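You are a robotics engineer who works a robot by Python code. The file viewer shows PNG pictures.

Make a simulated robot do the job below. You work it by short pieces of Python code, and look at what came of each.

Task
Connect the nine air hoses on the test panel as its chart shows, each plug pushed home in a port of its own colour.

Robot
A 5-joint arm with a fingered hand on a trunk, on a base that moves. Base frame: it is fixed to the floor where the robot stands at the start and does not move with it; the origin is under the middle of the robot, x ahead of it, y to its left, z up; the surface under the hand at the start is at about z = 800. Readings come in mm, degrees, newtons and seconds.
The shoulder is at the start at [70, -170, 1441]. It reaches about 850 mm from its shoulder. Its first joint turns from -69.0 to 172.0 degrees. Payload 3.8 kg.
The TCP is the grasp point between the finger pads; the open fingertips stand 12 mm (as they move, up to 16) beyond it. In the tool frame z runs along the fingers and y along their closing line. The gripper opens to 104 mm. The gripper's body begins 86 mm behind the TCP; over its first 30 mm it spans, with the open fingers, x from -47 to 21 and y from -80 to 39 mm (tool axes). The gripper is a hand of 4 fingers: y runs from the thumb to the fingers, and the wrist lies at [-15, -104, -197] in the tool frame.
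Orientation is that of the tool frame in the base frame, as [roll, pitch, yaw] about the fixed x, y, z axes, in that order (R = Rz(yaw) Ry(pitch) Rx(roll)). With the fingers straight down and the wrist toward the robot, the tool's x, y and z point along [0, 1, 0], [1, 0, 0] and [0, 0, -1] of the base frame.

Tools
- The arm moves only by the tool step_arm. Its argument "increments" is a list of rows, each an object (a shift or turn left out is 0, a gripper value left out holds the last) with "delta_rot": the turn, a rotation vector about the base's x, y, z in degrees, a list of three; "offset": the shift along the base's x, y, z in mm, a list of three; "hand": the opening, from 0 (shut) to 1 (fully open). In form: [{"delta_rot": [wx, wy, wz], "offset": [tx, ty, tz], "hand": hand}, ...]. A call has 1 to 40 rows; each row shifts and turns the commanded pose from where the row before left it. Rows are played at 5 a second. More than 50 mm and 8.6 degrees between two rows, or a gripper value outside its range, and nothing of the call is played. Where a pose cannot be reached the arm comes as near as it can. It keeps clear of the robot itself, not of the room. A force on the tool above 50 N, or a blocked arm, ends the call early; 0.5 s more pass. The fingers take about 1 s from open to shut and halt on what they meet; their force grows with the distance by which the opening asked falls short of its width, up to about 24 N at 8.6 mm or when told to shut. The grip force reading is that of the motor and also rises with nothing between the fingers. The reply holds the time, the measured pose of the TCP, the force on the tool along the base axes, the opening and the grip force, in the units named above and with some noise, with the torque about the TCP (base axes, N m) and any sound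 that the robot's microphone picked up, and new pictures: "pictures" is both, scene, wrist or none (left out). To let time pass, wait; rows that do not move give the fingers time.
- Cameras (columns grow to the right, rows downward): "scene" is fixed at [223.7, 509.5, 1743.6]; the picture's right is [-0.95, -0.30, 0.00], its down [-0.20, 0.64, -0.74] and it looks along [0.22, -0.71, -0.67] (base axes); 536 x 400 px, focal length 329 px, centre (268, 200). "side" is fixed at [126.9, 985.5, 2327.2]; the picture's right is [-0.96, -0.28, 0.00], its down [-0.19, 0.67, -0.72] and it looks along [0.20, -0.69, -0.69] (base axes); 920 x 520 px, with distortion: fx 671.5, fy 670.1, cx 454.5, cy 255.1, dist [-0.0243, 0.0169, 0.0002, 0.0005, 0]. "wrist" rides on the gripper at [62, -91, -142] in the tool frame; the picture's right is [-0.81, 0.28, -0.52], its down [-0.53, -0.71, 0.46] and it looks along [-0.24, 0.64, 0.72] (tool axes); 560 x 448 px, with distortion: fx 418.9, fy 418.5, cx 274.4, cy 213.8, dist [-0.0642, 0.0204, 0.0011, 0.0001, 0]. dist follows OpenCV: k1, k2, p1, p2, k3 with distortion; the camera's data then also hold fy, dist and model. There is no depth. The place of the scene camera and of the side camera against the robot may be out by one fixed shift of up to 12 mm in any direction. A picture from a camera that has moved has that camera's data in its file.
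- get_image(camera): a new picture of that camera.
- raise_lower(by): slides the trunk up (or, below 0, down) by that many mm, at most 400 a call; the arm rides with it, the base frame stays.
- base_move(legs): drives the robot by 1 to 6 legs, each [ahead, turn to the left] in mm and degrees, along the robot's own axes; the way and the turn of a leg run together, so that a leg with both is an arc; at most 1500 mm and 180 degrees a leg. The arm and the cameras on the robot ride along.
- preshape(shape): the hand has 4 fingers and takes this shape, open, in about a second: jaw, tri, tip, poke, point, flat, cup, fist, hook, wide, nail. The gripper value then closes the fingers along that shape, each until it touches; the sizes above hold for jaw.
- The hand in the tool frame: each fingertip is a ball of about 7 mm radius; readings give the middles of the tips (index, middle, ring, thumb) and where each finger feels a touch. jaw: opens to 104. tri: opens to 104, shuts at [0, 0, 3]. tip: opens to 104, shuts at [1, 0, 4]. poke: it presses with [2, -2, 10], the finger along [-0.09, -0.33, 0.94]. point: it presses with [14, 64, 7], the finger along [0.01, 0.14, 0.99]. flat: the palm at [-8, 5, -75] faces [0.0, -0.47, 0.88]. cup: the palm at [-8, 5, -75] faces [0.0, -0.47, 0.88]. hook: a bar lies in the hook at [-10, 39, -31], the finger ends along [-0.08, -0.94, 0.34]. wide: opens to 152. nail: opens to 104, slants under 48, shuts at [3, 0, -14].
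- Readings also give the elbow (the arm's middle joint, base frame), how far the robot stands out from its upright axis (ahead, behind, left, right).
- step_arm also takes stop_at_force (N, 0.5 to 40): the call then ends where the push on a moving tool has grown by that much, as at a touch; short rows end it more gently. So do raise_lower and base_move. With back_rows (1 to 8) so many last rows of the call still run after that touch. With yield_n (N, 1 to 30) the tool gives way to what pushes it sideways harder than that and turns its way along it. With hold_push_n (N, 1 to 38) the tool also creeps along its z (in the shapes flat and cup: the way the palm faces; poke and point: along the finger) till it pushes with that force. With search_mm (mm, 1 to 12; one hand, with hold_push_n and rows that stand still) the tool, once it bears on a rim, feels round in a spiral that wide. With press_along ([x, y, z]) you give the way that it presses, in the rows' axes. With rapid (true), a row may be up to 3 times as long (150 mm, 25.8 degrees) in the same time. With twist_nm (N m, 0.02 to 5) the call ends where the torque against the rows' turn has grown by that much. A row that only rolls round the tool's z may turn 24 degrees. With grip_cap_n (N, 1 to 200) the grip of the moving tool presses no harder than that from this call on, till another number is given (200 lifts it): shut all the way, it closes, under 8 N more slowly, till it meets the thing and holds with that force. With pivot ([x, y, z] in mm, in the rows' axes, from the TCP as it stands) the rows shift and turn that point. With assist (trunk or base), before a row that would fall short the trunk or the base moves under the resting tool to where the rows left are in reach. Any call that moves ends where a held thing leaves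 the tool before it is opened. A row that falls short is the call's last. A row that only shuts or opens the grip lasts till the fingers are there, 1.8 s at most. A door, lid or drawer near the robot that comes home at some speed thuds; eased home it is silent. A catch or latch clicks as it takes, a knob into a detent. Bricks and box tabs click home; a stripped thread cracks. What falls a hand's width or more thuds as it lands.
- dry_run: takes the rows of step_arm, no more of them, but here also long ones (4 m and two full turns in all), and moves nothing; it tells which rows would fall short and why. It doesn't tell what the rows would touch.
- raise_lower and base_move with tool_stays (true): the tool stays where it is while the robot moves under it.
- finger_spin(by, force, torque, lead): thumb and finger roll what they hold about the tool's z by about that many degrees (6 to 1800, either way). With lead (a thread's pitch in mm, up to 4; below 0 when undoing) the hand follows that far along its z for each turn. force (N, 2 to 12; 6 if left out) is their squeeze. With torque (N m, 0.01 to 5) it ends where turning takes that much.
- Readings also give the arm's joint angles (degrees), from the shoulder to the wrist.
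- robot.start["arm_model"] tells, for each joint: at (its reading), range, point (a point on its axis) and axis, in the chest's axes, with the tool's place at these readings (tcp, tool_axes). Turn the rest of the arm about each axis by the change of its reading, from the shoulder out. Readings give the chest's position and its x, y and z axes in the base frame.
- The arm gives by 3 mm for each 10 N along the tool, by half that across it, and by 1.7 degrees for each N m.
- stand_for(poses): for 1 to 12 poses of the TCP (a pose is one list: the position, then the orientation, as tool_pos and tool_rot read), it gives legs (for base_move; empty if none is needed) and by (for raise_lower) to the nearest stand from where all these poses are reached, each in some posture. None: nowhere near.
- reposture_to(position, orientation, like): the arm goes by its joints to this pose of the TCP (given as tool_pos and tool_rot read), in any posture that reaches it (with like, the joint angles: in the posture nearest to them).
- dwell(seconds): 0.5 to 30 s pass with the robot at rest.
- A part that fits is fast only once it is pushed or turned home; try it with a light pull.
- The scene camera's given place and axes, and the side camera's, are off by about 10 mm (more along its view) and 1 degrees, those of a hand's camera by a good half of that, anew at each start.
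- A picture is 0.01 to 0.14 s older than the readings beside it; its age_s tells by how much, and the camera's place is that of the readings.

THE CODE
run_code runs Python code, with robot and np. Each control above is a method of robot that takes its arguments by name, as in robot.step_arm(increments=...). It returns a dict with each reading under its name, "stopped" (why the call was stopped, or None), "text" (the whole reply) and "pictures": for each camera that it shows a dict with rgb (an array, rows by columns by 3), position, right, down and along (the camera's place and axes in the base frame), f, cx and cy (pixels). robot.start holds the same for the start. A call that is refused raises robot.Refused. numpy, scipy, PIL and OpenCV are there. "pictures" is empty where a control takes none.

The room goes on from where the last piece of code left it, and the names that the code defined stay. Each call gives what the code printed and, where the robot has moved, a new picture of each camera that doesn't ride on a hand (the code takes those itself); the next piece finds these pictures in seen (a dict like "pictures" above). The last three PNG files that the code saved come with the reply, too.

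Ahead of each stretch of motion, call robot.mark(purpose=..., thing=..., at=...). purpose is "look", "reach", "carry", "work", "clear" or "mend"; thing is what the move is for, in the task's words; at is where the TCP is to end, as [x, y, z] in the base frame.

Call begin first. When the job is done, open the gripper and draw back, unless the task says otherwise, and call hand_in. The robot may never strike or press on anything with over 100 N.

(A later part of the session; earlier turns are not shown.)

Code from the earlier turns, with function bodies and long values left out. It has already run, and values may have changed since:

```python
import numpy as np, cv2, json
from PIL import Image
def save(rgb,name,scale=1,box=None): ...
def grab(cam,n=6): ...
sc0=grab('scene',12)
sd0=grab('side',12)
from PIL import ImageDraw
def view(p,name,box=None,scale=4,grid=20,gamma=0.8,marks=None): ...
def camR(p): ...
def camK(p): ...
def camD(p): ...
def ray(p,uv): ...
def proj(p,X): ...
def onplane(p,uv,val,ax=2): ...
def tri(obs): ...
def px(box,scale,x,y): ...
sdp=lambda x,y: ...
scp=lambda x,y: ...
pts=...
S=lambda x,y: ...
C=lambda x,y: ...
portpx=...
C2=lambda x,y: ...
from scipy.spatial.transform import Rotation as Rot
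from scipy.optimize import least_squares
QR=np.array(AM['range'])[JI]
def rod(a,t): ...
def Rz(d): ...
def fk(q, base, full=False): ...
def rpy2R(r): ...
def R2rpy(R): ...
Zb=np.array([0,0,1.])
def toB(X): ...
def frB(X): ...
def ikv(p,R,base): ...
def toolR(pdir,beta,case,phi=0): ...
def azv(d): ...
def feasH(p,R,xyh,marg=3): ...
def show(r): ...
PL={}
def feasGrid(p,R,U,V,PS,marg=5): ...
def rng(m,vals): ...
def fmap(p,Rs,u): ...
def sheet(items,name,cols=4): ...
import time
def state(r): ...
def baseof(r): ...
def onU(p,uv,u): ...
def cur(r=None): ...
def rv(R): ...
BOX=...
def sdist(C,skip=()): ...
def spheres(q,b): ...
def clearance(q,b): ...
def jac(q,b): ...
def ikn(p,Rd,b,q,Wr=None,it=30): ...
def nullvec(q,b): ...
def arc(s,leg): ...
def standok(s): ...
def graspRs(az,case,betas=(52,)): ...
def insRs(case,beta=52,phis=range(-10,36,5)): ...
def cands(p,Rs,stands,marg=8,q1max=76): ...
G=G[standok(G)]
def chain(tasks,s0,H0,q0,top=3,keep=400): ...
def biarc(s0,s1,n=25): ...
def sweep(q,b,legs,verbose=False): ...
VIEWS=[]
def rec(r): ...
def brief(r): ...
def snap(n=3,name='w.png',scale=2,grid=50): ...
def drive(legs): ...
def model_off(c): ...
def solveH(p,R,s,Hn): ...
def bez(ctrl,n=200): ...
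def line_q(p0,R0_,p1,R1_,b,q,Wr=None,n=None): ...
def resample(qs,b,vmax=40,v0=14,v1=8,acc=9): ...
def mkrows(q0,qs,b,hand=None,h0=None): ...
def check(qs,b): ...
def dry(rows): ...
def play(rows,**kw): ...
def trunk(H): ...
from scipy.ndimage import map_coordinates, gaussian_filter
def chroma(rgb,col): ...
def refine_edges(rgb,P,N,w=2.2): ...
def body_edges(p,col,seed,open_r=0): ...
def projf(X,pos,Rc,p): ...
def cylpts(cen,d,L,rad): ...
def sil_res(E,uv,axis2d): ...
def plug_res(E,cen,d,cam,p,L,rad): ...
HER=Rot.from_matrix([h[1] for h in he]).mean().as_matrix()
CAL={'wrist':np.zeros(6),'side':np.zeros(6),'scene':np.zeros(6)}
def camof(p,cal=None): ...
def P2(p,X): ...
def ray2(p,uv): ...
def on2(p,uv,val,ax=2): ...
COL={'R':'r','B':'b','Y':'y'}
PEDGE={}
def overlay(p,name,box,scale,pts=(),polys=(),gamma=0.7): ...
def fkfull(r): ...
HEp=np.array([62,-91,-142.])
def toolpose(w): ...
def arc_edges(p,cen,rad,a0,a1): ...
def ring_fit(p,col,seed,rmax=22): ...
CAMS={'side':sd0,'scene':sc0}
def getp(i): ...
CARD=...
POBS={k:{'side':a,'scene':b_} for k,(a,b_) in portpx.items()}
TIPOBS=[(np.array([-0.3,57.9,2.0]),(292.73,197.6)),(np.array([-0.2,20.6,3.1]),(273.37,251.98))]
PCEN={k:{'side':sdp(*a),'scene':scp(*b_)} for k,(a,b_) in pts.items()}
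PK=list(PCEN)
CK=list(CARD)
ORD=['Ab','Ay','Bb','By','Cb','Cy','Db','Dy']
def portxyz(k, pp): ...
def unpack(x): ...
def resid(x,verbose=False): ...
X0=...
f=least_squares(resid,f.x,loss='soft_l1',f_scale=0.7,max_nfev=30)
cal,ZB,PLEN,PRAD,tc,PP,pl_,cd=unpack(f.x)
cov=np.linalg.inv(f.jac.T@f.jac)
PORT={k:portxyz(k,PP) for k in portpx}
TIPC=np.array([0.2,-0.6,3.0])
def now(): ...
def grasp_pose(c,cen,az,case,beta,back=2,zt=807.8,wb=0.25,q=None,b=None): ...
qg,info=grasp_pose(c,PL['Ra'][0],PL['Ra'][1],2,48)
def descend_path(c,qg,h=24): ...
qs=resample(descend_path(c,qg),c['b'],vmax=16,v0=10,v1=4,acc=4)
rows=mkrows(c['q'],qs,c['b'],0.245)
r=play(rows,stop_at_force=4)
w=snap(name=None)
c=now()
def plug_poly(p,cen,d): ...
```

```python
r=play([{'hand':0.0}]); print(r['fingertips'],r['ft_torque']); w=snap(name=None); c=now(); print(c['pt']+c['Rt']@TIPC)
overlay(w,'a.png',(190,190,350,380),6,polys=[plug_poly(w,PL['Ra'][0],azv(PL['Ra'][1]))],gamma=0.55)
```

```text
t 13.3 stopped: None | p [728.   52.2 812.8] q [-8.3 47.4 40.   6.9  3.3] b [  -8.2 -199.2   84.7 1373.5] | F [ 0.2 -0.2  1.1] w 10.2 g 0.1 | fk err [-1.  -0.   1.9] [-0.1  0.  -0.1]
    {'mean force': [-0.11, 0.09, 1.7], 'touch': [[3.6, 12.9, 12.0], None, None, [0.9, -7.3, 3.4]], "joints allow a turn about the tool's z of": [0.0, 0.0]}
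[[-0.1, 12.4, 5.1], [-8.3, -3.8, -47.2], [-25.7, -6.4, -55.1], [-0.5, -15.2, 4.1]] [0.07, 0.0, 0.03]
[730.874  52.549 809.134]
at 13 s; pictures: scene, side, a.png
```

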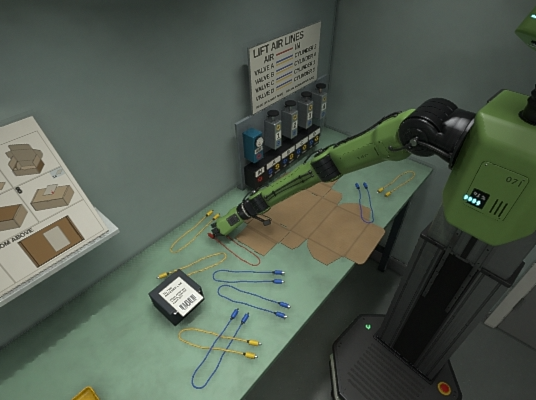

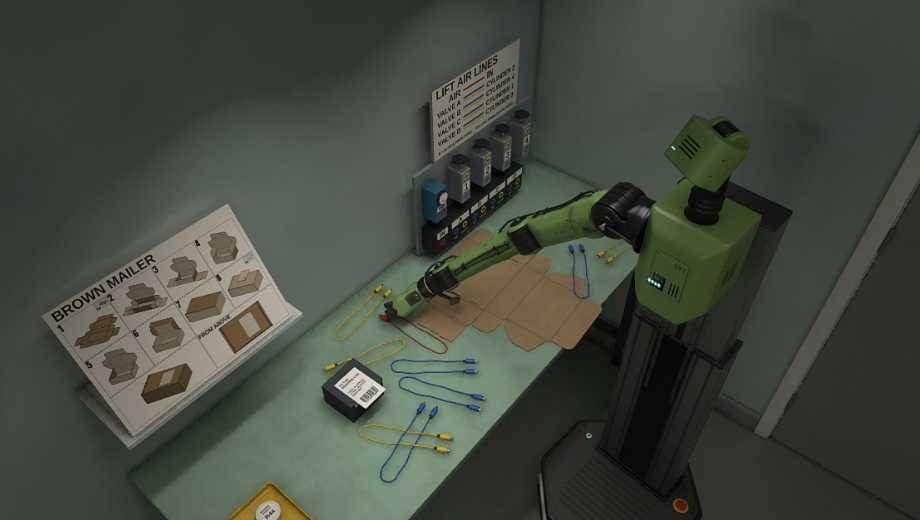

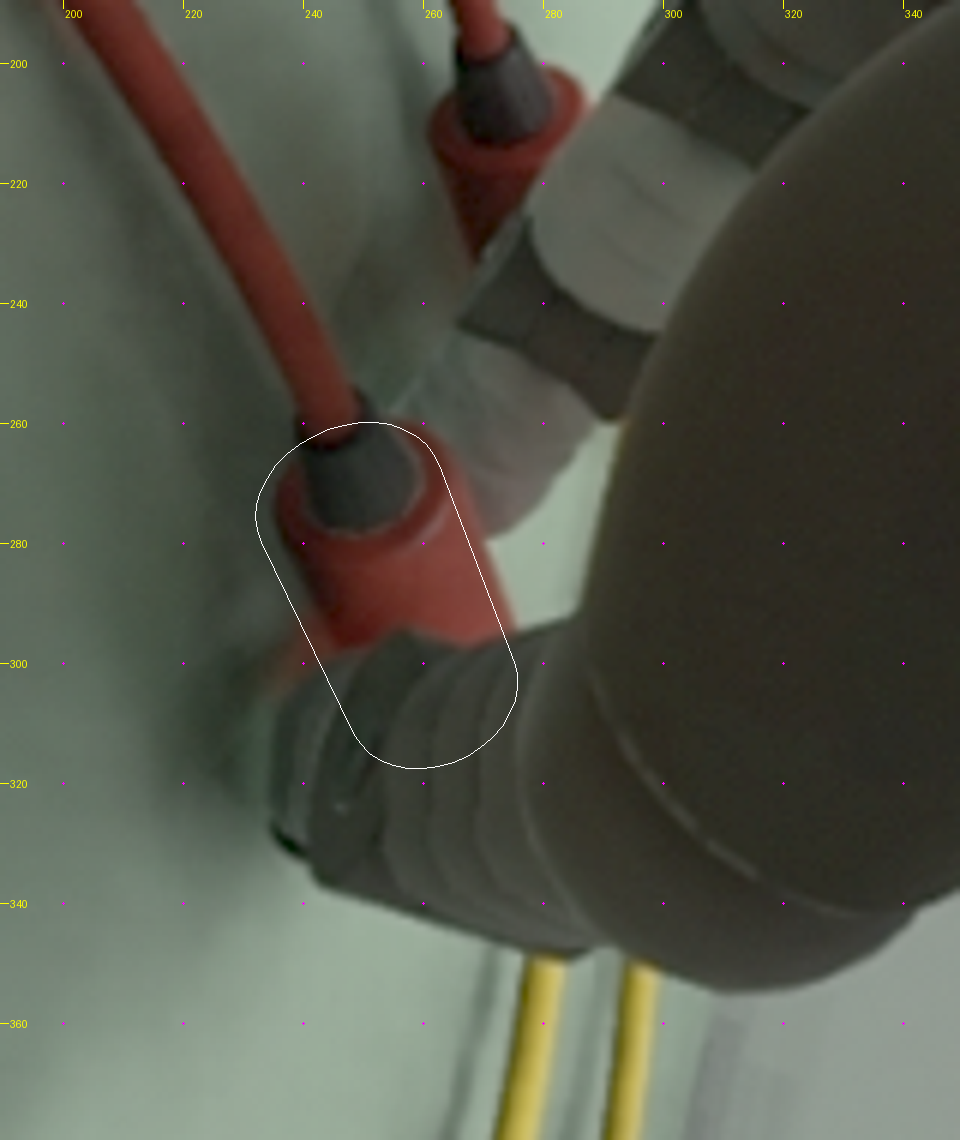

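```python
r=rec(robot.dwell(seconds=0.5)); brief(r); print(r['fingertips'],r['ft_torque']); w=snap(name=None); c=now(); print(c['pt']+c['Rt']@TIPC)
overlay(w,'a.png',(190,190,350,380),6,polys=[plug_poly(w,PL['Ra'][0],azv(PL['Ra'][1]))],gamma=0.55)
```

```text
t 13.8 stopped: None | p [731.2  52.1 812.6] q [-8.2 47.5 39.9  7.   3.3] b [  -8.8 -199.5   84.7 1374.4] | F [0.1 0.5 2.6] w 6.9 g 23.7 | fk err [ 1.6 -0.4 -0.5] [-0.   0.1 -0.1]
    {'mean force': [0.74, 0.28, 3.06], 'touch': [[3.4, 5.8, 6.0], None, None, [0.9, -9.1, 2.8]]}
[[3.8, 9.5, 4.1], [-9.3, -4.4, -49.5], [-25.0, -7.0, -58.2], [-1.5, -12.8, 2.1]] [0.06, -0.02, -0.01]
[729.884  52.376 808.276]
at 14 s; pictures: scene, side, a.png
```

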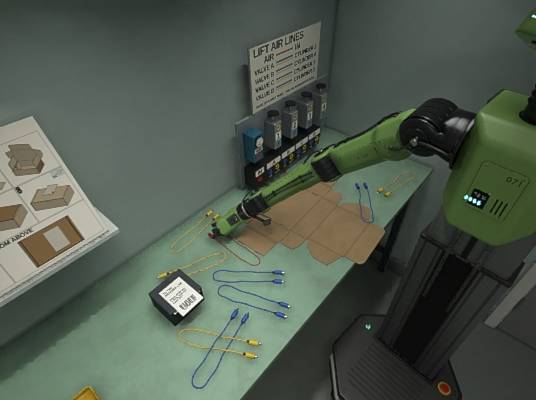

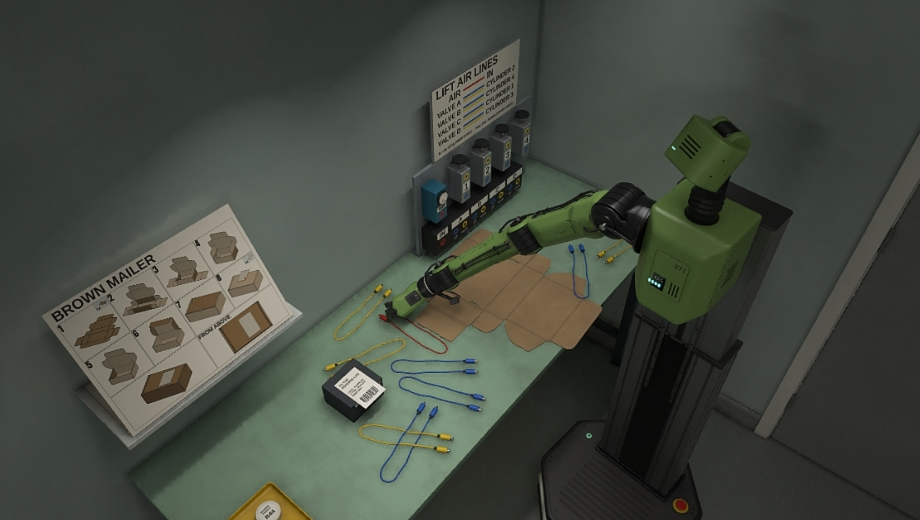

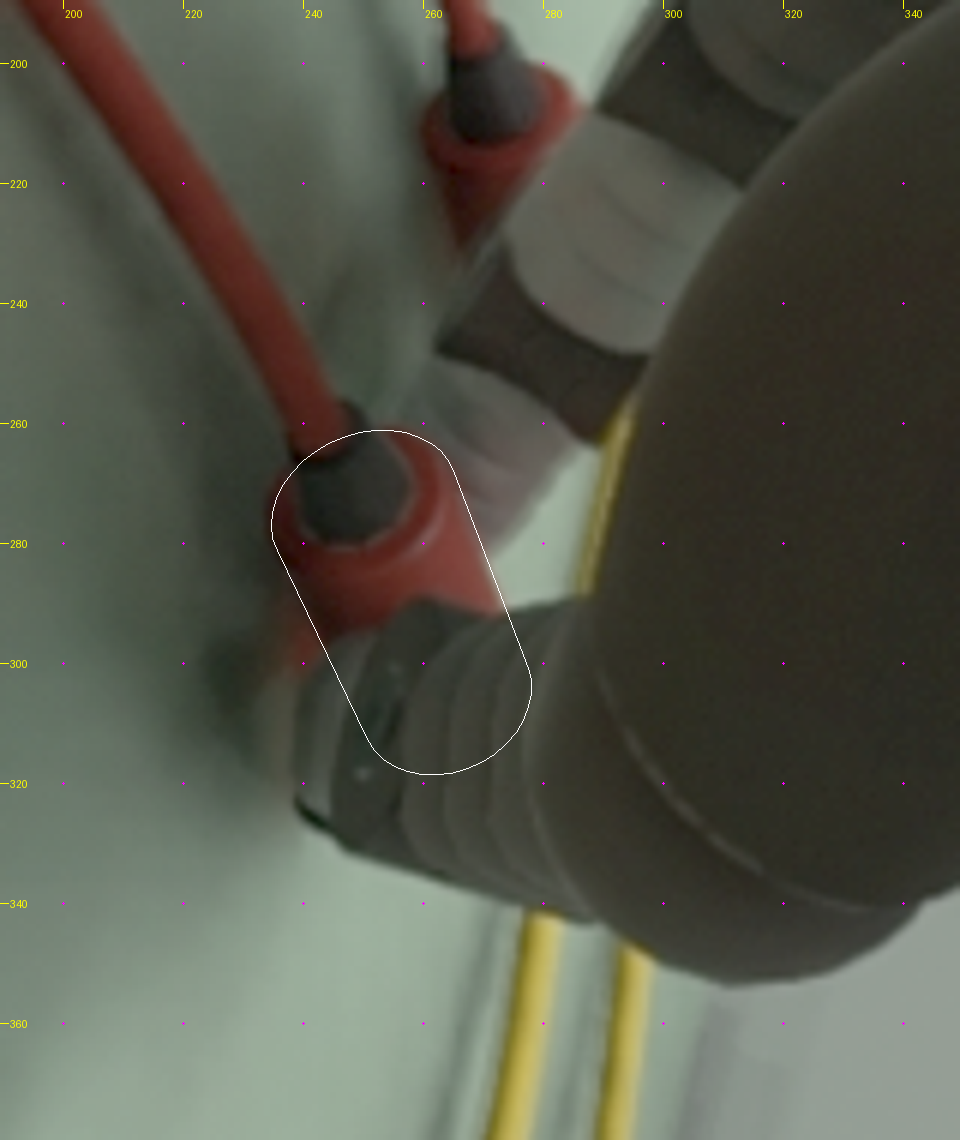

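```python
def insR(beta,case,phi): return toolR([1,0,0],beta,case,phi*(3-2*case))
def ins_cands(port,beta,case,stands,phis=range(-15,41,5),phi0=10):
    p=PORT[port]-[22,0,0]; out=[]
    for ph in phis:
        R=insR(beta,case,ph); cst,Hb,Qb,_=cands(p,[(R,0)],stands)
        for j in np.where(np.isfinite(cst))[0]: out.append((stands[j],Hb[j],Qb[j],ph,cst[j]+abs(ph-phi0)*0.02))
    return out
def rank(out,s0,H0,q0,top=8,wu=25,pre=600):
    S_=np.array([o[0] for o in out]); cb,lg=biarc(s0,S_,20); cb=np.where(abs(S_-s0).max(1)<1e-6,0,cb+0.5)
    base=cb+np.array([o[4]+abs(o[1]-H0)/300+abs(o[2]-q0).max()/100 for o in out]); res=[]
    for j in np.argsort(base)[:pre]:
        o=out[j]; bb=np.r_[o[0],o[1]]; nv=nullvec(o[2],bb); cl=clearance(o[2],bb)
        if cl['arm']<40 or cl['self']<30: continue
        res.append((base[j]+wu*max(0,abs(nv[0])-0.03)+4*np.linalg.norm(nv[1:3]),o,lg[j],nv,cl))
    res.sort(key=lambda x:x[0])
    for x in res[:top]: print(round(x[0],2),x[1][0].round(),x[1][1],x[1][2].round(),'phi',x[1][3],'legs',x[2].round(),'null',x[3].round(2),'cl',round(x[4]['hand']),round(x[4]['arm']))
    return res
c=now(); t0=time.time()
G2=G[(G[:,1]<100)&(G[:,2]>20)]
out=ins_cands('IN',45,2,G2); print(len(out),time.time()-t0)
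res=rank(out,c['b'][:3],c['b'][3],c['q'],pre=2500); print('no weight'); res0=rank(out,c['b'][:3],c['b'][3],c['q'],wu=0,top=4)
```

```text
7584 5.0819478034973145
3.32 [  50. -500.   95.] 1380.0 [-41.  65.  71. -23.  32.] phi 15 legs [ -78.   25. -229.  -15.] null [-0.05 -0.1   0.03  0.78 -0.55  0.29] cl 25 119
3.34 [  50. -475.  100.] 1412.0 [-44.  60.  64. -20.  31.] phi 20 legs [-105.   25. -178.  -10.] null [-0.05 -0.08  0.03  0.76 -0.57  0.31] cl 25 118
3.5 [  25. -475.   95.] 1404.0 [-35.  60.  60. -14.  25.] phi 15 legs [-157.   20. -122.  -10.] null [-0.07 -0.08  0.03  0.72 -0.67  0.18] cl 25 127
3.55 [  50. -425.  100.] 1420.0 [-49.  60.  65. -20.  31.] phi 25 legs [  -8.   25. -225.  -10.] null [-0.05 -0.08  0.03  0.76 -0.54  0.36] cl 25 113
3.58 [  25. -500.  100.] 1420.0 [-32.  57.  51. -10.  25.] phi 15 legs [-138.   15. -166.    0.] null [-0.08 -0.08  0.03  0.7  -0.7   0.16] cl 25 129
3.59 [  25. -450.  100.] 1428.0 [-39.  56.  53. -11.  26.] phi 20 legs [ -77.   15. -176.    0.] null [-0.07 -0.08  0.03  0.71 -0.67  0.24] cl 25 123
3.61 [  25. -425.  105.] 1428.0 [-47.  56.  52. -10.  32.] phi 25 legs [ -87.   15. -142.    5.] null [-0.07 -0.07  0.04  0.75 -0.57  0.35] cl 25 120
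3.62 [  25. -425.   95.] 1412.0 [-42.  60.  61. -14.  26.] phi 20 legs [ -60.   20. -168.  -10.] null [-0.07 -0.08  0.04  0.73 -0.64  0.26] cl 25 121
no weight
2.13 [   0. -450.   90.] 1404.0 [-28.  57.  53.  -5.  18.] phi 10 legs [ -35.   10. -216.   -5.] null [-0.1  -0.08  0.05  0.64 -0.77  0.02] cl 25 133
2.23 [   0. -500.   95.] 1380.0 [-32.  62.  55.  -8.  28.] phi 10 legs [-188.   10. -113.    0.] null [-0.09 -0.1   0.05  0.73 -0.67  0.15] cl 25 131
2.24 [   0. -400.   90.] 1420.0 [-32.  57.  52.  -4.  17.] phi 15 legs [-181.   15.  -20.  -10.] null [-0.1  -0.08  0.05  0.63 -0.78  0.06] cl 25 131
2.24 [   0. -450.   95.] 1404.0 [-35.  59.  52.  -7.  25.] phi 15 legs [-140.   10. -111.    0.] null [-0.1  -0.09  0.05  0.7  -0.7   0.16] cl 25 130
at 14 s; pictures: none, as the robot has not moved
```

```python
print(nullvec(c['q'],c['b']))
for d in(-5,-10,-15,-20,-30,-40,10,20,30):
    print(d,dry([{'offset':list(frB([d,0,0]))}])[:170])
print(dry([{'offset':list(frB([-4,0,0]))}]*10)[:300])
nv=nullvec(c['q'],c['b'])
for a in(1,1.5,2,2.5,3,4): print(a,dry([{'delta_rot':list(frB(nv[3:]*a))}])[:170])
```

```text
[ 0.13   0.062 -0.055 -0.416  0.818  0.397]
-5 every row is in reach
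-10 would fall short: row 1 (row 1: the arm is stretched; short by 6.0 mm and 0.0 degrees; no clear posture reaches the last pose from here; with assist the robot looks for a
-15 would fall short: row 1 (row 1: the arm is stretched; short by 9.0 mm and 1.0 degrees; no clear posture reaches the last pose from here; with assist the robot looks for a
-20 would fall short: row 1 (row 1: the arm is stretched; short by 16.0 mm and 0.0 degrees; no clear posture reaches the last pose from here; with assist the robot looks for 
-30 would fall short: row 1 (row 1: the arm is stretched; short by 26.0 mm and 0.0 degrees; the last pose is in reach with the trunk moved by 50.0 mm; with assist the robot l
-40 would fall short: row 1 (row 1: the arm is stretched; short by 36.0 mm and 0.0 degrees; no clear posture reaches the last pose from here; with assist the robot looks for 
10 would fall short: row 1 (row 1: the arm is stretched; short by 8.0 mm and 0.0 degrees; no clear posture reaches the last pose from here; it does with the base -200.0 mm a
20 would fall short: row 1 (row 1: the arm is stretched; short by 17.0 mm and 0.0 degrees; the last pose is in reach with the trunk moved by -50.0 mm; with assist the robot 
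30 would fall short: row 1 (row 1: the arm is stretched; short by 27.0 mm and 0.0 degrees; no clear posture reaches the last pose from here; with assist the robot looks for 
would fall short: row 3, 6, 9 (row 3: the arm is stretched; short by 6.0 mm and 1.0 degrees; no clear posture reaches the last pose from here; with assist the robot looks for a place from which the rows are in reach)
1 every row is in reach
1.5 every row is in reach
2 every row is in reach
2.5 every row is in reach
3 would fall short: row 1 (row 1: the arm is stretched; short by 1.0 mm and 3.0 degrees; no clear posture reaches the last pose from here; with assist the robot looks for a
4 would fall short: row 1 (row 1: the arm is stretched; short by 1.0 mm and 4.0 degrees; no clear posture reaches the last pose from here; with assist the robot looks for a
at 14 s; pictures: scene, side
```

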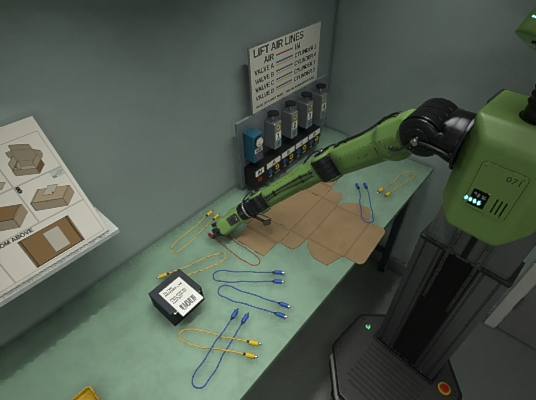

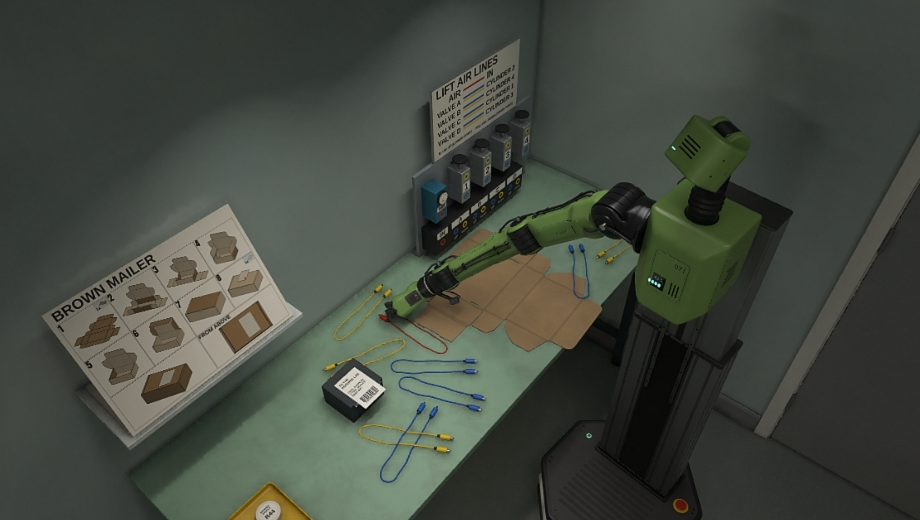

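```python
def ins_q(c,b,nose,ph,dirn=(1,0,0),q=None):
    """joint angles that put the held plug's nose at `nose` pointing along dirn; ph=(nose point, axis) in the tool frame. Roll about the axis is free"""
    q=np.array(c['q'] if q is None else q,float); dirn=np.array(dirn,float); dirn/=np.linalg.norm(dirn); e1=np.cross(dirn,Zb); e1/=np.linalg.norm(e1); e2=np.cross(dirn,e1)
    for i in range(60):
        p,R,J=jac(q,b); R=c['dR']@R; arm=R@ph[0]; n=p+c['dp']+arm; a=R@ph[1]
        Jn=J[:3]+np.cross(J[3:].T,arm).T; Ja=np.cross(J[3:].T,a).T
        e=np.r_[nose-n,-100*a@e1,-100*a@e2]; JJ=np.r_[Jn,100*(e1@Ja)[None],100*(e2@Ja)[None]]
        dq=np.linalg.solve(JJ.T@JJ+1e-2*np.eye(5),JJ.T@e); m=abs(dq).max()
        if m>0.12: dq*=0.12/m
        q=np.clip(q+np.degrees(dq),QR[:,0]+1,QR[:,1]-1)
        if m<1e-6: break
    return q,float(np.linalg.norm(e))
def phi_of(q,b):
    R=fk(q,b)[1]; y=R[:,1]; return round(float(np.degrees(np.arctan2(-y[2],abs(y[1])))),1)
def held_nominal(c,cen,az):
    d=azv(az); return (c['Rt'].T@(np.array(cen)+d*22.5-c['pt']),c['Rt'].T@d)
PH=held_nominal(c,PL['Ra'][0],PL['Ra'][1]); print(PH)
for d in(-220,-260,-300):
  for t in(0,6,12,18):
    for H in(1373.5,1410):
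        b=np.r_[arc(c['b'],(d,t)),H]; q,e=ins_q(c,b,PORT['IN'],PH,q=[-30,58,58,-10,25]); q2,e2=ins_q(c,b,PORT['IN']+[12,0,0],PH,q=q); q3,e3=ins_q(c,b,PORT['IN']-[40,0,0],PH,q=q)
        print(d,t,b.round(),q.round(),round(e+e2+e3,2),'phi',phi_of(q3,b),phi_of(q,b),phi_of(q2,b),nullvec(q,b).round(2),standok(b[:3]))
```

```text
(array([-16.329,  -0.692,  21.236]), array([-0.709,  0.002,  0.705]))
-220 0 [ -29. -419.   85. 1374.] [-28.  61.  55.  -1.  20.] 0.0 phi 12.9 6.7 3.8 [-0.13 -0.1   0.08  0.64 -0.77 -0.03] True
-220 0 [ -29. -419.   85. 1410.] [-16.  53.  39.  11.  11.] 3.14 phi 10.5 1.5 -4.8 [ 0.17  0.07 -0.09 -0.44  0.83  0.33] True
-220 6 [ -17. -419.   91. 1374.] [-41.  66.  59.  -8.  30.] 0.0 phi 20.4 15.8 13.9 [-0.11 -0.11  0.08  0.75 -0.62  0.25] True
-220 6 [ -17. -419.   91. 1410.] [-29.  57.  48.  -0.  19.] 0.0 phi 17.7 12.1 9.4 [-0.12 -0.08  0.06  0.62 -0.78  0.02] True
-220 12 [  -6. -419.   97. 1374.] [-53.  69.  62. -12.  40.] 0.0 phi 26.4 22.7 21.2 [-0.09 -0.1   0.1   0.8  -0.43  0.42] True
-220 12 [  -6. -419.   97. 1410.] [-40.  59.  51.  -6.  27.] 0.0 phi 23.3 19.2 17.3 [-0.1  -0.08  0.06  0.71 -0.67  0.23] True
-220 18 [   6. -418.  103. 1374.] [-63.  69.  63. -13.  48.] 288.09 phi 9.9 28.0 26.8 [-0.08 -0.1   0.11  0.82 -0.26  0.51] True
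-220 18 [   6. -418.  103. 1410.] [-49.  60.  53.  -9.  34.] 0.0 phi 27.6 24.4 23.0 [-0.08 -0.08  0.06  0.76 -0.54  0.36] True
-260 0 [ -33. -458.   85. 1374.] [-19.  58.  48.   5.  17.] 0.0 phi 6.8 -0.4 -4.2 [-0.15 -0.09  0.07  0.57 -0.79 -0.22] True
-260 0 [ -33. -458.   85. 1410.] [-1. 49. 19. 30.  6.] 1024.82 phi 19.9 -10.8 -11.0 [ 0.33  0.06 -0.24  0.18  0.52  0.83] True
-260 6 [ -19. -459.   91. 1374.] [-33.  63.  56.  -5.  26.] 0.0 phi 14.8 9.9 7.8 [-0.11 -0.1   0.07  0.71 -0.7   0.12] True
-260 6 [ -19. -459.   91. 1410.] [-21.  55.  42.   4.  16.] 0.0 phi 12.9 6.4 2.8 [-0.14 -0.08  0.06  0.57 -0.81 -0.12] True
-260 12 [  -5. -459.   97. 1374.] [-46.  67.  59. -11.  37.] 0.0 phi 21.2 17.5 16.0 [-0.09 -0.11  0.08  0.79 -0.52  0.34] True
-260 12 [  -5. -459.   97. 1410.] [-33.  58.  48.  -4.  24.] 0.0 phi 18.9 14.5 12.5 [-0.1  -0.08  0.05  0.68 -0.72  0.14] True
-260 18 [   8. -458.  103. 1374.] [-58.  69.  62. -14.  46.] 4.88 phi 26.0 23.5 22.3 [-0.08 -0.1   0.1   0.82 -0.32  0.47] True
-260 18 [   8. -458.  103. 1410.] [-44.  59.  52.  -9.  33.] 0.0 phi 23.6 20.4 19.0 [-0.08 -0.08  0.05  0.75 -0.58  0.31] True
-300 0 [ -36. -498.   85. 1374.] [-8. 53. 38. 13. 12.] 4.97 phi 0.7 -8.6 -14.9 [ 0.18  0.09 -0.09 -0.43  0.76  0.48] True
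-300 0 [ -36. -498.   85. 1410.] [ 4. 47. 19. 28.  5.] 977.35 phi 5.8 -13.6 -13.8 [ 0.32  0.08 -0.24  0.15  0.49  0.86] True
-300 6 [ -21. -499.   91. 1374.] [-23.  60.  50.  -2.  22.] 0.0 phi 9.3 3.9 1.4 [-0.12 -0.1   0.05  0.66 -0.75 -0.04] True
-300 6 [ -21. -499.   91. 1410.] [-11.  52.  34.  10.  11.] 6.13 phi 8.0 -0.2 -5.5 [ 0.17  0.08 -0.09 -0.46  0.82  0.34] True
-300 12 [  -5. -499.   97. 1374.] [-38.  64.  56.  -9.  33.] 0.0 phi 16.0 12.2 10.6 [-0.09 -0.1   0.06  0.76 -0.61  0.24] True
-300 12 [  -5. -499.   97. 1410.] [-25.  56.  44.  -2.  21.] 0.0 phi 14.5 9.7 7.3 [-0.11 -0.08  0.05  0.65 -0.76  0.02] True
-300 18 [  11. -498.  103. 1374.] [-51.  67.  60. -13.  44.] 0.0 phi 21.6 18.7 17.5 [-0.08 -0.11  0.08  0.81 -0.4   0.42] True
-300 18 [  11. -498.  103. 1410.] [-37.  59.  49.  -8.  30.] 0.0 phi 19.5 16.2 14.7 [-0.08 -0.08  0.04  0.74 -0.63  0.24] True
at 14 s; pictures: none, as the robot has not moved
```

```python
def ins_scan(c,port,ph,s,Hl,seeds=([-30,58,58,-10,25],[-55,65,70,-20,45],[20,45,70,-90,130],[-20,50,70,-50,-150])):
    for H in Hl:
        b=np.r_[s[:3],H]; seen_=[]
        for sd_ in seeds:
            q,e=ins_q(c,b,PORT[port],ph,q=sd_)
            if e>0.05 or any(abs(q-x).max()<2 for x in seen_): continue
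            seen_.append(q); q2,e2=ins_q(c,b,PORT[port]+[14,0,0],ph,q=q); q3,e3=ins_q(c,b,PORT[port]-[40,0,0],ph,q=q)
            cl=clearance(q2,b); print(port,b.round(),q.round(),'err',round(e2,1),round(e3,1),'phi',phi_of(q3,b),phi_of(q,b),phi_of(q2,b),nullvec(q,b).round(2),round(cl['hand']),cl['hw'],round(cl['arm']))
ins_scan(c,'IN',PH,c['b'],[1373.5,1420,1460,1485]); ins_scan(c,'AIR',PH,c['b'],[1373.5,1420,1460,1485])
s=arc(c['b'],(-280,12)); ins_scan(c,'IN',PH,s,[1373.5]); ins_scan(c,'AIR',PH,s,[1373.5,1420,1460,1485])
```

```text
IN [  -9. -200.   85. 1374.] [ -4.  47.  31. -63. -65.] err 0.0 0.0 phi 80.3 84.3 86.7 [-0.11 -0.06  0.16  0.78  0.58  0.25] 19 ('panel', 5) 152
IN [  -9. -200.   85. 1420.] [-48.  58.  53.  -2.  14.] err 0.0 0.0 phi 37.3 31.4 28.1 [-0.12 -0.05  0.09  0.59 -0.77  0.25] 14 ('panel', 5) 115
IN [  -9. -200.   85. 1420.] [  5.  45.  13. -43. -63.] err 106.1 0.0 phi 89.2 84.5 71.4 [-0.25 -0.04  0.25  0.74  0.14  0.66] 45 ('bench', 1) 177
IN [  -9. -200.   85. 1460.] [-31.  50.  30.  16.   4.] err 10.9 0.0 phi 34.0 23.0 16.8 [ 0.2   0.01 -0.14 -0.28  0.95  0.14] 26 ('panel', 5) 130
AIR [  -9. -200.   85. 1374.] [-15.  54.  52. -90. -74.] err 0.0 0.0 phi 59.3 62.7 64.4 [-0.09 -0.09  0.14  0.78  0.6   0.18] 15 ('panel', 5) 159
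AIR [  -9. -200.   85. 1420.] [-11.  51.  45. -81. -70.] err 0.0 0.0 phi 67.6 71.0 72.8 [-0.09 -0.08  0.14  0.78  0.6   0.17] 14 ('gauge', 2) 159
AIR [  -9. -200.   85. 1460.] [ -7.  49.  38. -71. -67.] err 0.0 0.0 phi 74.7 78.3 80.2 [-0.1  -0.07  0.15  0.78  0.6   0.2 ] 13 ('gauge', 2) 160
AIR [  -9. -200.   85. 1485.] [ -4.  48.  32. -64. -66.] err 0.0 0.0 phi 79.2 83.1 85.4 [-0.11 -0.07  0.16  0.78  0.58  0.24] 12 ('gauge', 2) 162
IN [  -5. -479.   97. 1374.] [-42.  66.  58. -10.  35.] err 0.0 0.0 phi 18.6 14.9 13.0 [-0.09 -0.11  0.07  0.77 -0.56  0.29] 14 ('panel', 5) 122
AIR [  -5. -479.   97. 1460.] [-55.  76.  65. -14.  49.] err 0.0 97.9 phi 15.8 18.8 16.9 [-0.11 -0.14  0.15  0.83 -0.27  0.49] 0 ('gauge', 5) 139
AIR [  -5. -479.   97. 1485.] [-44.  67.  59. -11.  37.] err 0.0 0.0 phi 19.2 15.5 13.7 [-0.09 -0.11  0.08  0.79 -0.52  0.33] 0 ('gauge', 5) 139
at 14 s; pictures: none, as the robot has not moved
```

```python
robot.mark(purpose='carry',thing='red air hose plug to port IN',at=list(frB(PORT['IN']-[25,0,0])))
r=trunk(1408); print(r['fingertips'],r['ft_torque']); w=snap(name=None); c=now()
cen=c['pt']+c['Rt']@(PH[0]-22.5*PH[1])
overlay(w,'a.png',(190,190,350,380),6,polys=[plug_poly(w,cen,c['Rt']@PH[1])],gamma=0.55)
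view(w,'w.png',None,2,grid=50)
```

```text
t 15.0 stopped: None | p [729.7  50.9 844.9] q [-9.1 47.8 41.   6.3  4. ] b [  -7.2 -199.6   84.7 1405.2] | F [-0.2 -0.2 -0.6] w 6.7 g 11.0 | fk err [-0.6  0.8  0.5] [ 0.1  0.2 -0. ]
    {'touch': [[0.5, 4.7, 5.4], None, None, [2.4, -8.7, 3.2]]}
[[1.0, 9.0, 4.8], [-9.6, -1.6, -57.9], [-24.5, -4.3, -65.7], [0.9, -13.0, 3.7]] [-0.02, 0.02, 0.0]
at 15 s; pictures: scene, side, a.png, w.png
```

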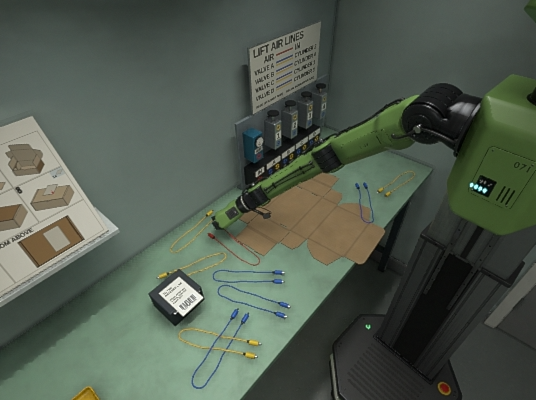

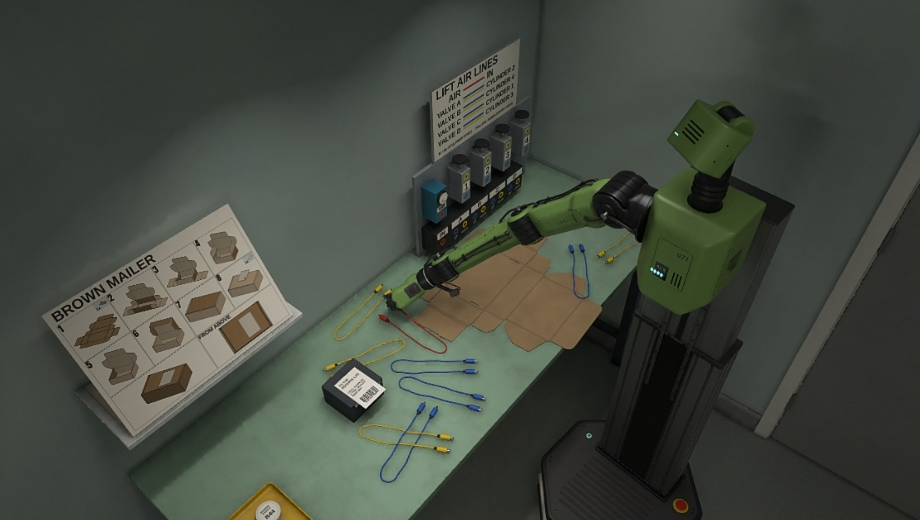

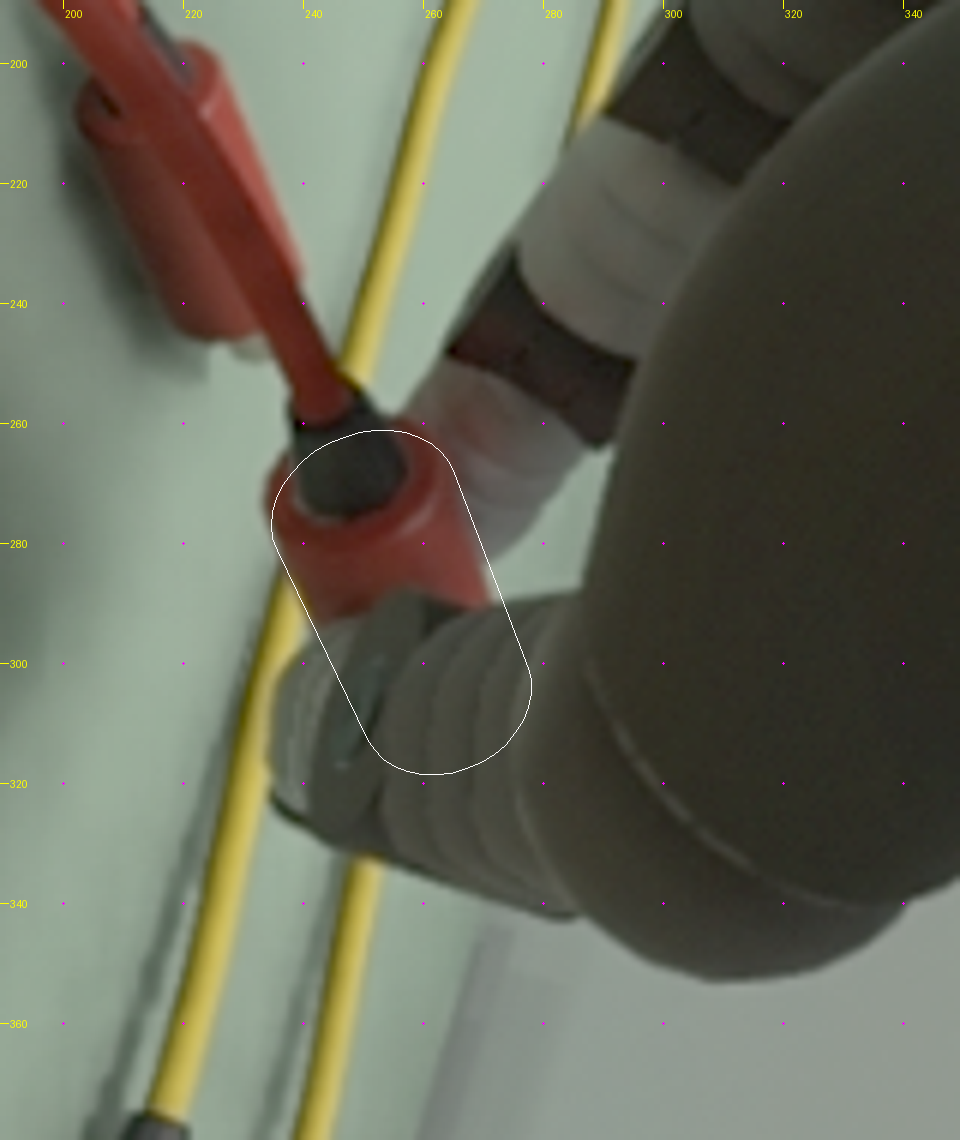

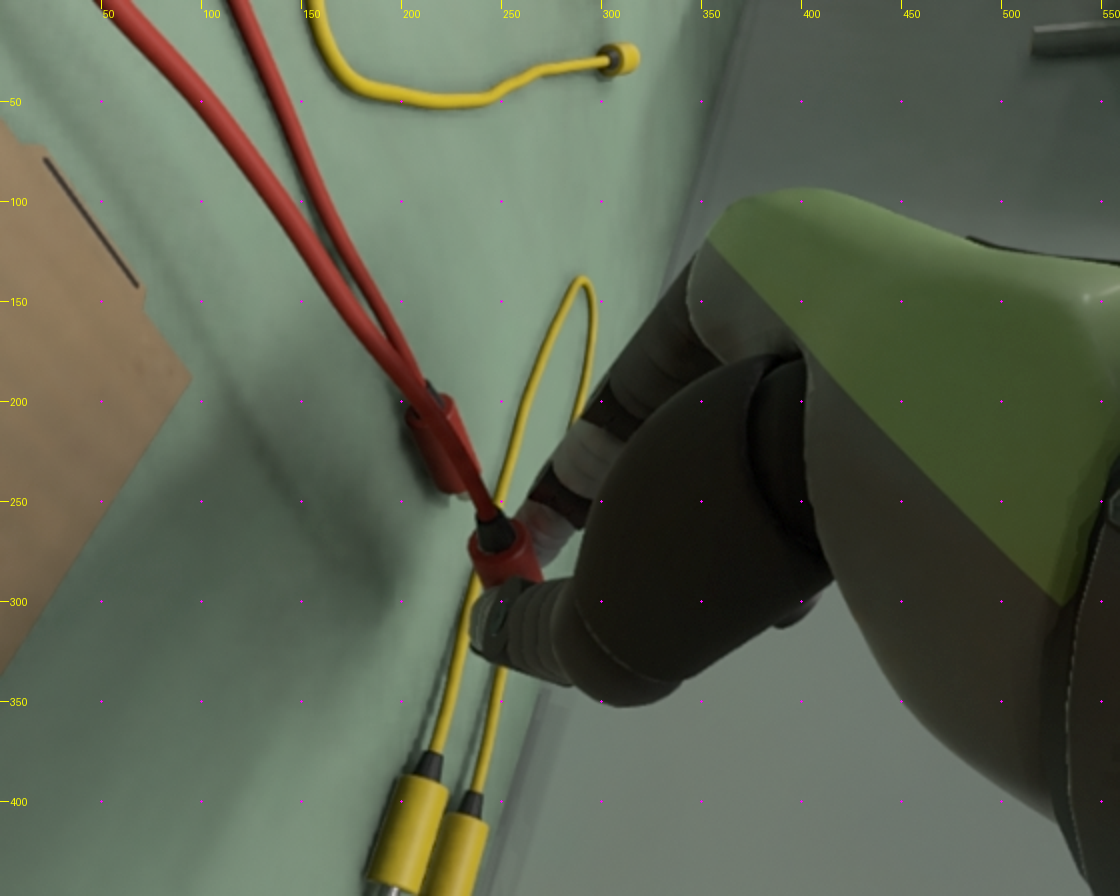

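```python
DIM=dict(L=26.,r=7.,rb=4.2,rt=2.8,lt=7.,rh=1.9,ln=9.5,rn=2.8,ch=0.5)
def frame_of(d,toward):
    e1=toward-d*(toward@d); e1/=np.linalg.norm(e1); return e1,np.cross(d,e1)
def contour3(cen,d,campos,D,parts):
    """3D contour points with a second point that marks the outward side; fixed count"""
    v=campos-cen; e1,e2=frame_of(d,v); ax=v@d; rr=v@e1; out=[];tag=[]
    def circ(s,r,angs,t):
        for a in np.radians(angs):
            n=np.cos(a)*e1+np.sin(a)*e2; out.append((cen+s*d+r*n,-np.sin(a)*e1+np.cos(a)*e2,n)); tag.append(t)
    def side(s0,r0,s1,r1,n_,t):
        k=(r1-r0)/(s1-s0); rc=r0+k*(ax-s0); a=np.arccos(np.clip(rc/rr,-1,1))
        for sg in(-1,1):
            n=np.cos(a)*e1+sg*np.sin(a)*e2
            for f in np.linspace(0,1,n_): out.append((cen+(s0+f*(s1-s0))*d+(r0+f*(r1-r0))*n,d+k*n,n)); tag.append(t)
    h=D['L']/2; rear=ax<-h
    if 'side' in parts: side(-h+1.5,D['r'],h-1.5,D['r'],18,'side')
    if 'rear' in parts: circ(-h+D['ch']/2,D['r']-D['ch']/3,np.r_[100:261:8] if rear else np.r_[-75:76:8],'rear')
    if 'front' in parts: circ(h-D['ch']/2,D['r']-D['ch']/3,np.r_[100:261:8] if ax>h else np.r_[-75:76:8],'front')
    if 'tail' in parts:
        if rear: circ(-h,D['rb'],np.r_[-90:91:10],'tbase'); circ(-h-D['lt'],D['rh'],np.r_[-60:61:20],'junc')
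        side(-h-0.8,D['rb']-0.8*(D['rb']-D['rt'])/D['lt'],-h-D['lt']+0.8,D['rt']+0.8*(D['rb']-D['rt'])/D['lt'],7,'tside')
        circ(-h-D['lt'],D['rt'],np.r_[100:131:15,230:261:15] if rear else np.r_[-60:61:15],'tend')
    if 'nose' in parts: side(h+1.5,D['rn'],h+D['ln']-2.5,D['rn'],5,'nside')
    return np.array(out),np.array(tag)
def contour2(cen,d,cam,p,D,parts):
    o,tag=contour3(cen,d,cam[0],D,parts); P=projf(o[:,0],cam[0],cam[1],p); T=projf(o[:,0]+0.05*o[:,1],cam[0],cam[1],p)-P; O=projf(o[:,0]+0.05*o[:,2],cam[0],cam[1],p)-P
    N=np.c_[-T[:,1],T[:,0]]; N/=np.linalg.norm(N,axis=1)[:,None]+1e-12; N*=np.sign((N*O).sum(1)+1e-12)[:,None]; return P,N,tag
def find_edges(p,col,P,N,tag,w,mask=None):
    f=p['rgb'].astype(float); ts=np.linspace(-w,w,int(8*w)+1); xy=P[:,None,:]+ts[None,:,None]*N[:,None,:]
    c_=np.stack([map_coordinates(f[...,k],[xy[...,1],xy[...,0]],order=1,mode='nearest') for k in range(3)],-1)
    a=c_[:,:2].mean(1); b_=c_[:,-2:].mean(1); dd=b_-a; nn=np.linalg.norm(dd,axis=1); ca=chroma(a,col); cb=chroma(b_,col)
    al=np.clip(((c_-a[:,None])*dd[:,None]).sum(-1)/(nn[:,None]**2+1e-9),0,1); t=w-np.trapezoid(al,ts,axis=1)
    la=a.sum(1); lb=b_.sum(1); body=np.isin(tag,['side','rear','front','junc']); tl=np.isin(tag,['tbase','tside','tend'])
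    ok=(nn>9)&((body&(ca>0.85)&(cb<0.6*ca)&(cb<1.1))|(tl&(abs(ca)<0.8)&((cb>np.maximum(0.85,ca+0.5))|((lb>la*1.5)&(tag!='tbase'))))|(tag=='nside'))
    h,w_=f.shape[:2]; ok&=(P[:,0]>w)&(P[:,1]>w)&(P[:,0]<w_-w-1)&(P[:,1]<h-w-1)
    if mask is not None: ok&=~mask[np.clip(P[:,1].round().astype(int),0,h-1),np.clip(P[:,0].round().astype(int),0,w_-1)]
    return P+t[:,None]*N,ok
def draw_fit(p,name,P,E,ok,scale=9,half=50,gamma=0.55):
    m=P.mean(0); box=(int(m[0]-half),int(m[1]-half),int(m[0]+half),int(m[1]+half)); view(p,name,box,scale,grid=20,gamma=gamma); im=Image.open(name); d=ImageDraw.Draw(im)
    f=lambda q:((q[0]-box[0]+.5)*scale,(q[1]-box[1]+.5)*scale)
    for q in P: x,y=f(q); d.ellipse([x-1,y-1,x+1,y+1],fill=(255,255,255))
    for q in E[ok]: x,y=f(q); d.ellipse([x-2,y-2,x+2,y+2],outline=(0,255,255))
    im.save(name)
# calibrate dimensions on plugs lying on the bench
cases=[(4,'Ra'),(3,'Ra'),(2,'Ra'),(2,'Rb'),(2,'Y1b'),(2,'Y1a'),(3,'Y1b'),(1,'Y3a'),(1,'Y3b')]
dk=['L','r','rb','rt','lt','rh']; xs=np.r_[[DIM[k] for k in dk],np.concatenate([[*PL[k][0][:2],PL[k][1]] for i,k in cases])]; xs[6:8]+=[0.8,-0.8]
def parts_of(i): return ('side','rear','tail') if i==4 else ('side','rear','front','tail')
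TM=np.zeros((448,560),np.uint8); cv2.fillPoly(TM,[np.array([(225,302),(290,297),(330,380),(225,380)])],1)
for wv in(4,3,2.2,2,2):
    obs=[]; D=dict(DIM,**dict(zip(dk,xs[:6])))
    for j,(i,k) in enumerate(cases):
        x=xs[6+3*j:9+3*j]; P,N,tag=contour2(np.r_[x[:2],807],azv(x[2]),camof(VIEWS[i]),VIEWS[i],D,parts_of(i)); E,ok=find_edges(VIEWS[i],COL[k[0]],P,N,tag,wv,TM>0 if i==4 else None); obs.append((E,ok,P,tag))
    def rs(xs):
        D=dict(DIM,**dict(zip(dk,xs[:6]))); o=[]
        for j,(i,k) in enumerate(cases):
            x=xs[6+3*j:9+3*j]; P,N,tag=contour2(np.r_[x[:2],807],azv(x[2]),camof(VIEWS[i]),VIEWS[i],D,parts_of(i)); o.append(((obs[j][0]-P)*N).sum(1)[obs[j][1]])
        return np.concatenate(o)
    f=least_squares(rs,xs,loss='soft_l1',f_scale=0.3,max_nfev=8); xs=f.x; print(xs[:6],np.std(f.fun),len(f.fun))
print(xs[6:].reshape(-1,3)); DIM.update(zip(dk,xs[:6]))
draw_fit(VIEWS[4],'a.png',obs[0][2],obs[0][0],obs[0][1]); draw_fit(VIEWS[3],'b.png',obs[6][2],obs[6][0],obs[6][1])
print('nose tip',[ (on2(VIEWS[i],uv,807)[:2]-xs[6+3*j:8+3*j])@azv(xs[8+3*j])[:2] for j,i,uv in((6,3,(227,441)),(4,2,(130.5,415.7)),(7,1,(12,90.5)),(8,1,(14.5,60.3)))])
```

```text
[25.42   7.041  4.636  2.899  7.916  1.425] 0.8823419814986185 823
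[25.488  7.006  4.679  3.142  7.764  1.141] 0.6524853986937551 833
[25.613  6.939  4.733  2.861  7.842  1.246] 0.45524353554908664 743
[25.648  6.9    4.746  2.753  8.039  1.434] 0.3957392583724388 711
[25.743  6.866  4.724  2.654  8.064  1.546] 0.3541436446948881 681
[[ 733.773   52.893   -0.097]
 [ 731.12    51.964   -0.262]
 [ 731.934   51.961   -0.414]
 [ 731.708   87.947   -0.521]
 [ 791.66    10.928  -77.697]
 [ 827.158   14.581  -77.542]
 [ 791.114   10.78   -87.986]
 [ 326.875  281.809 -150.432]
 [ 310.097  313.966 -150.945]]
nose tip [np.float64(21.529318914908632), np.float64(22.428145505217792), np.float64(22.018099643075573), np.float64(22.316712525176715)]
at 15 s; pictures: a.png, b.png
```

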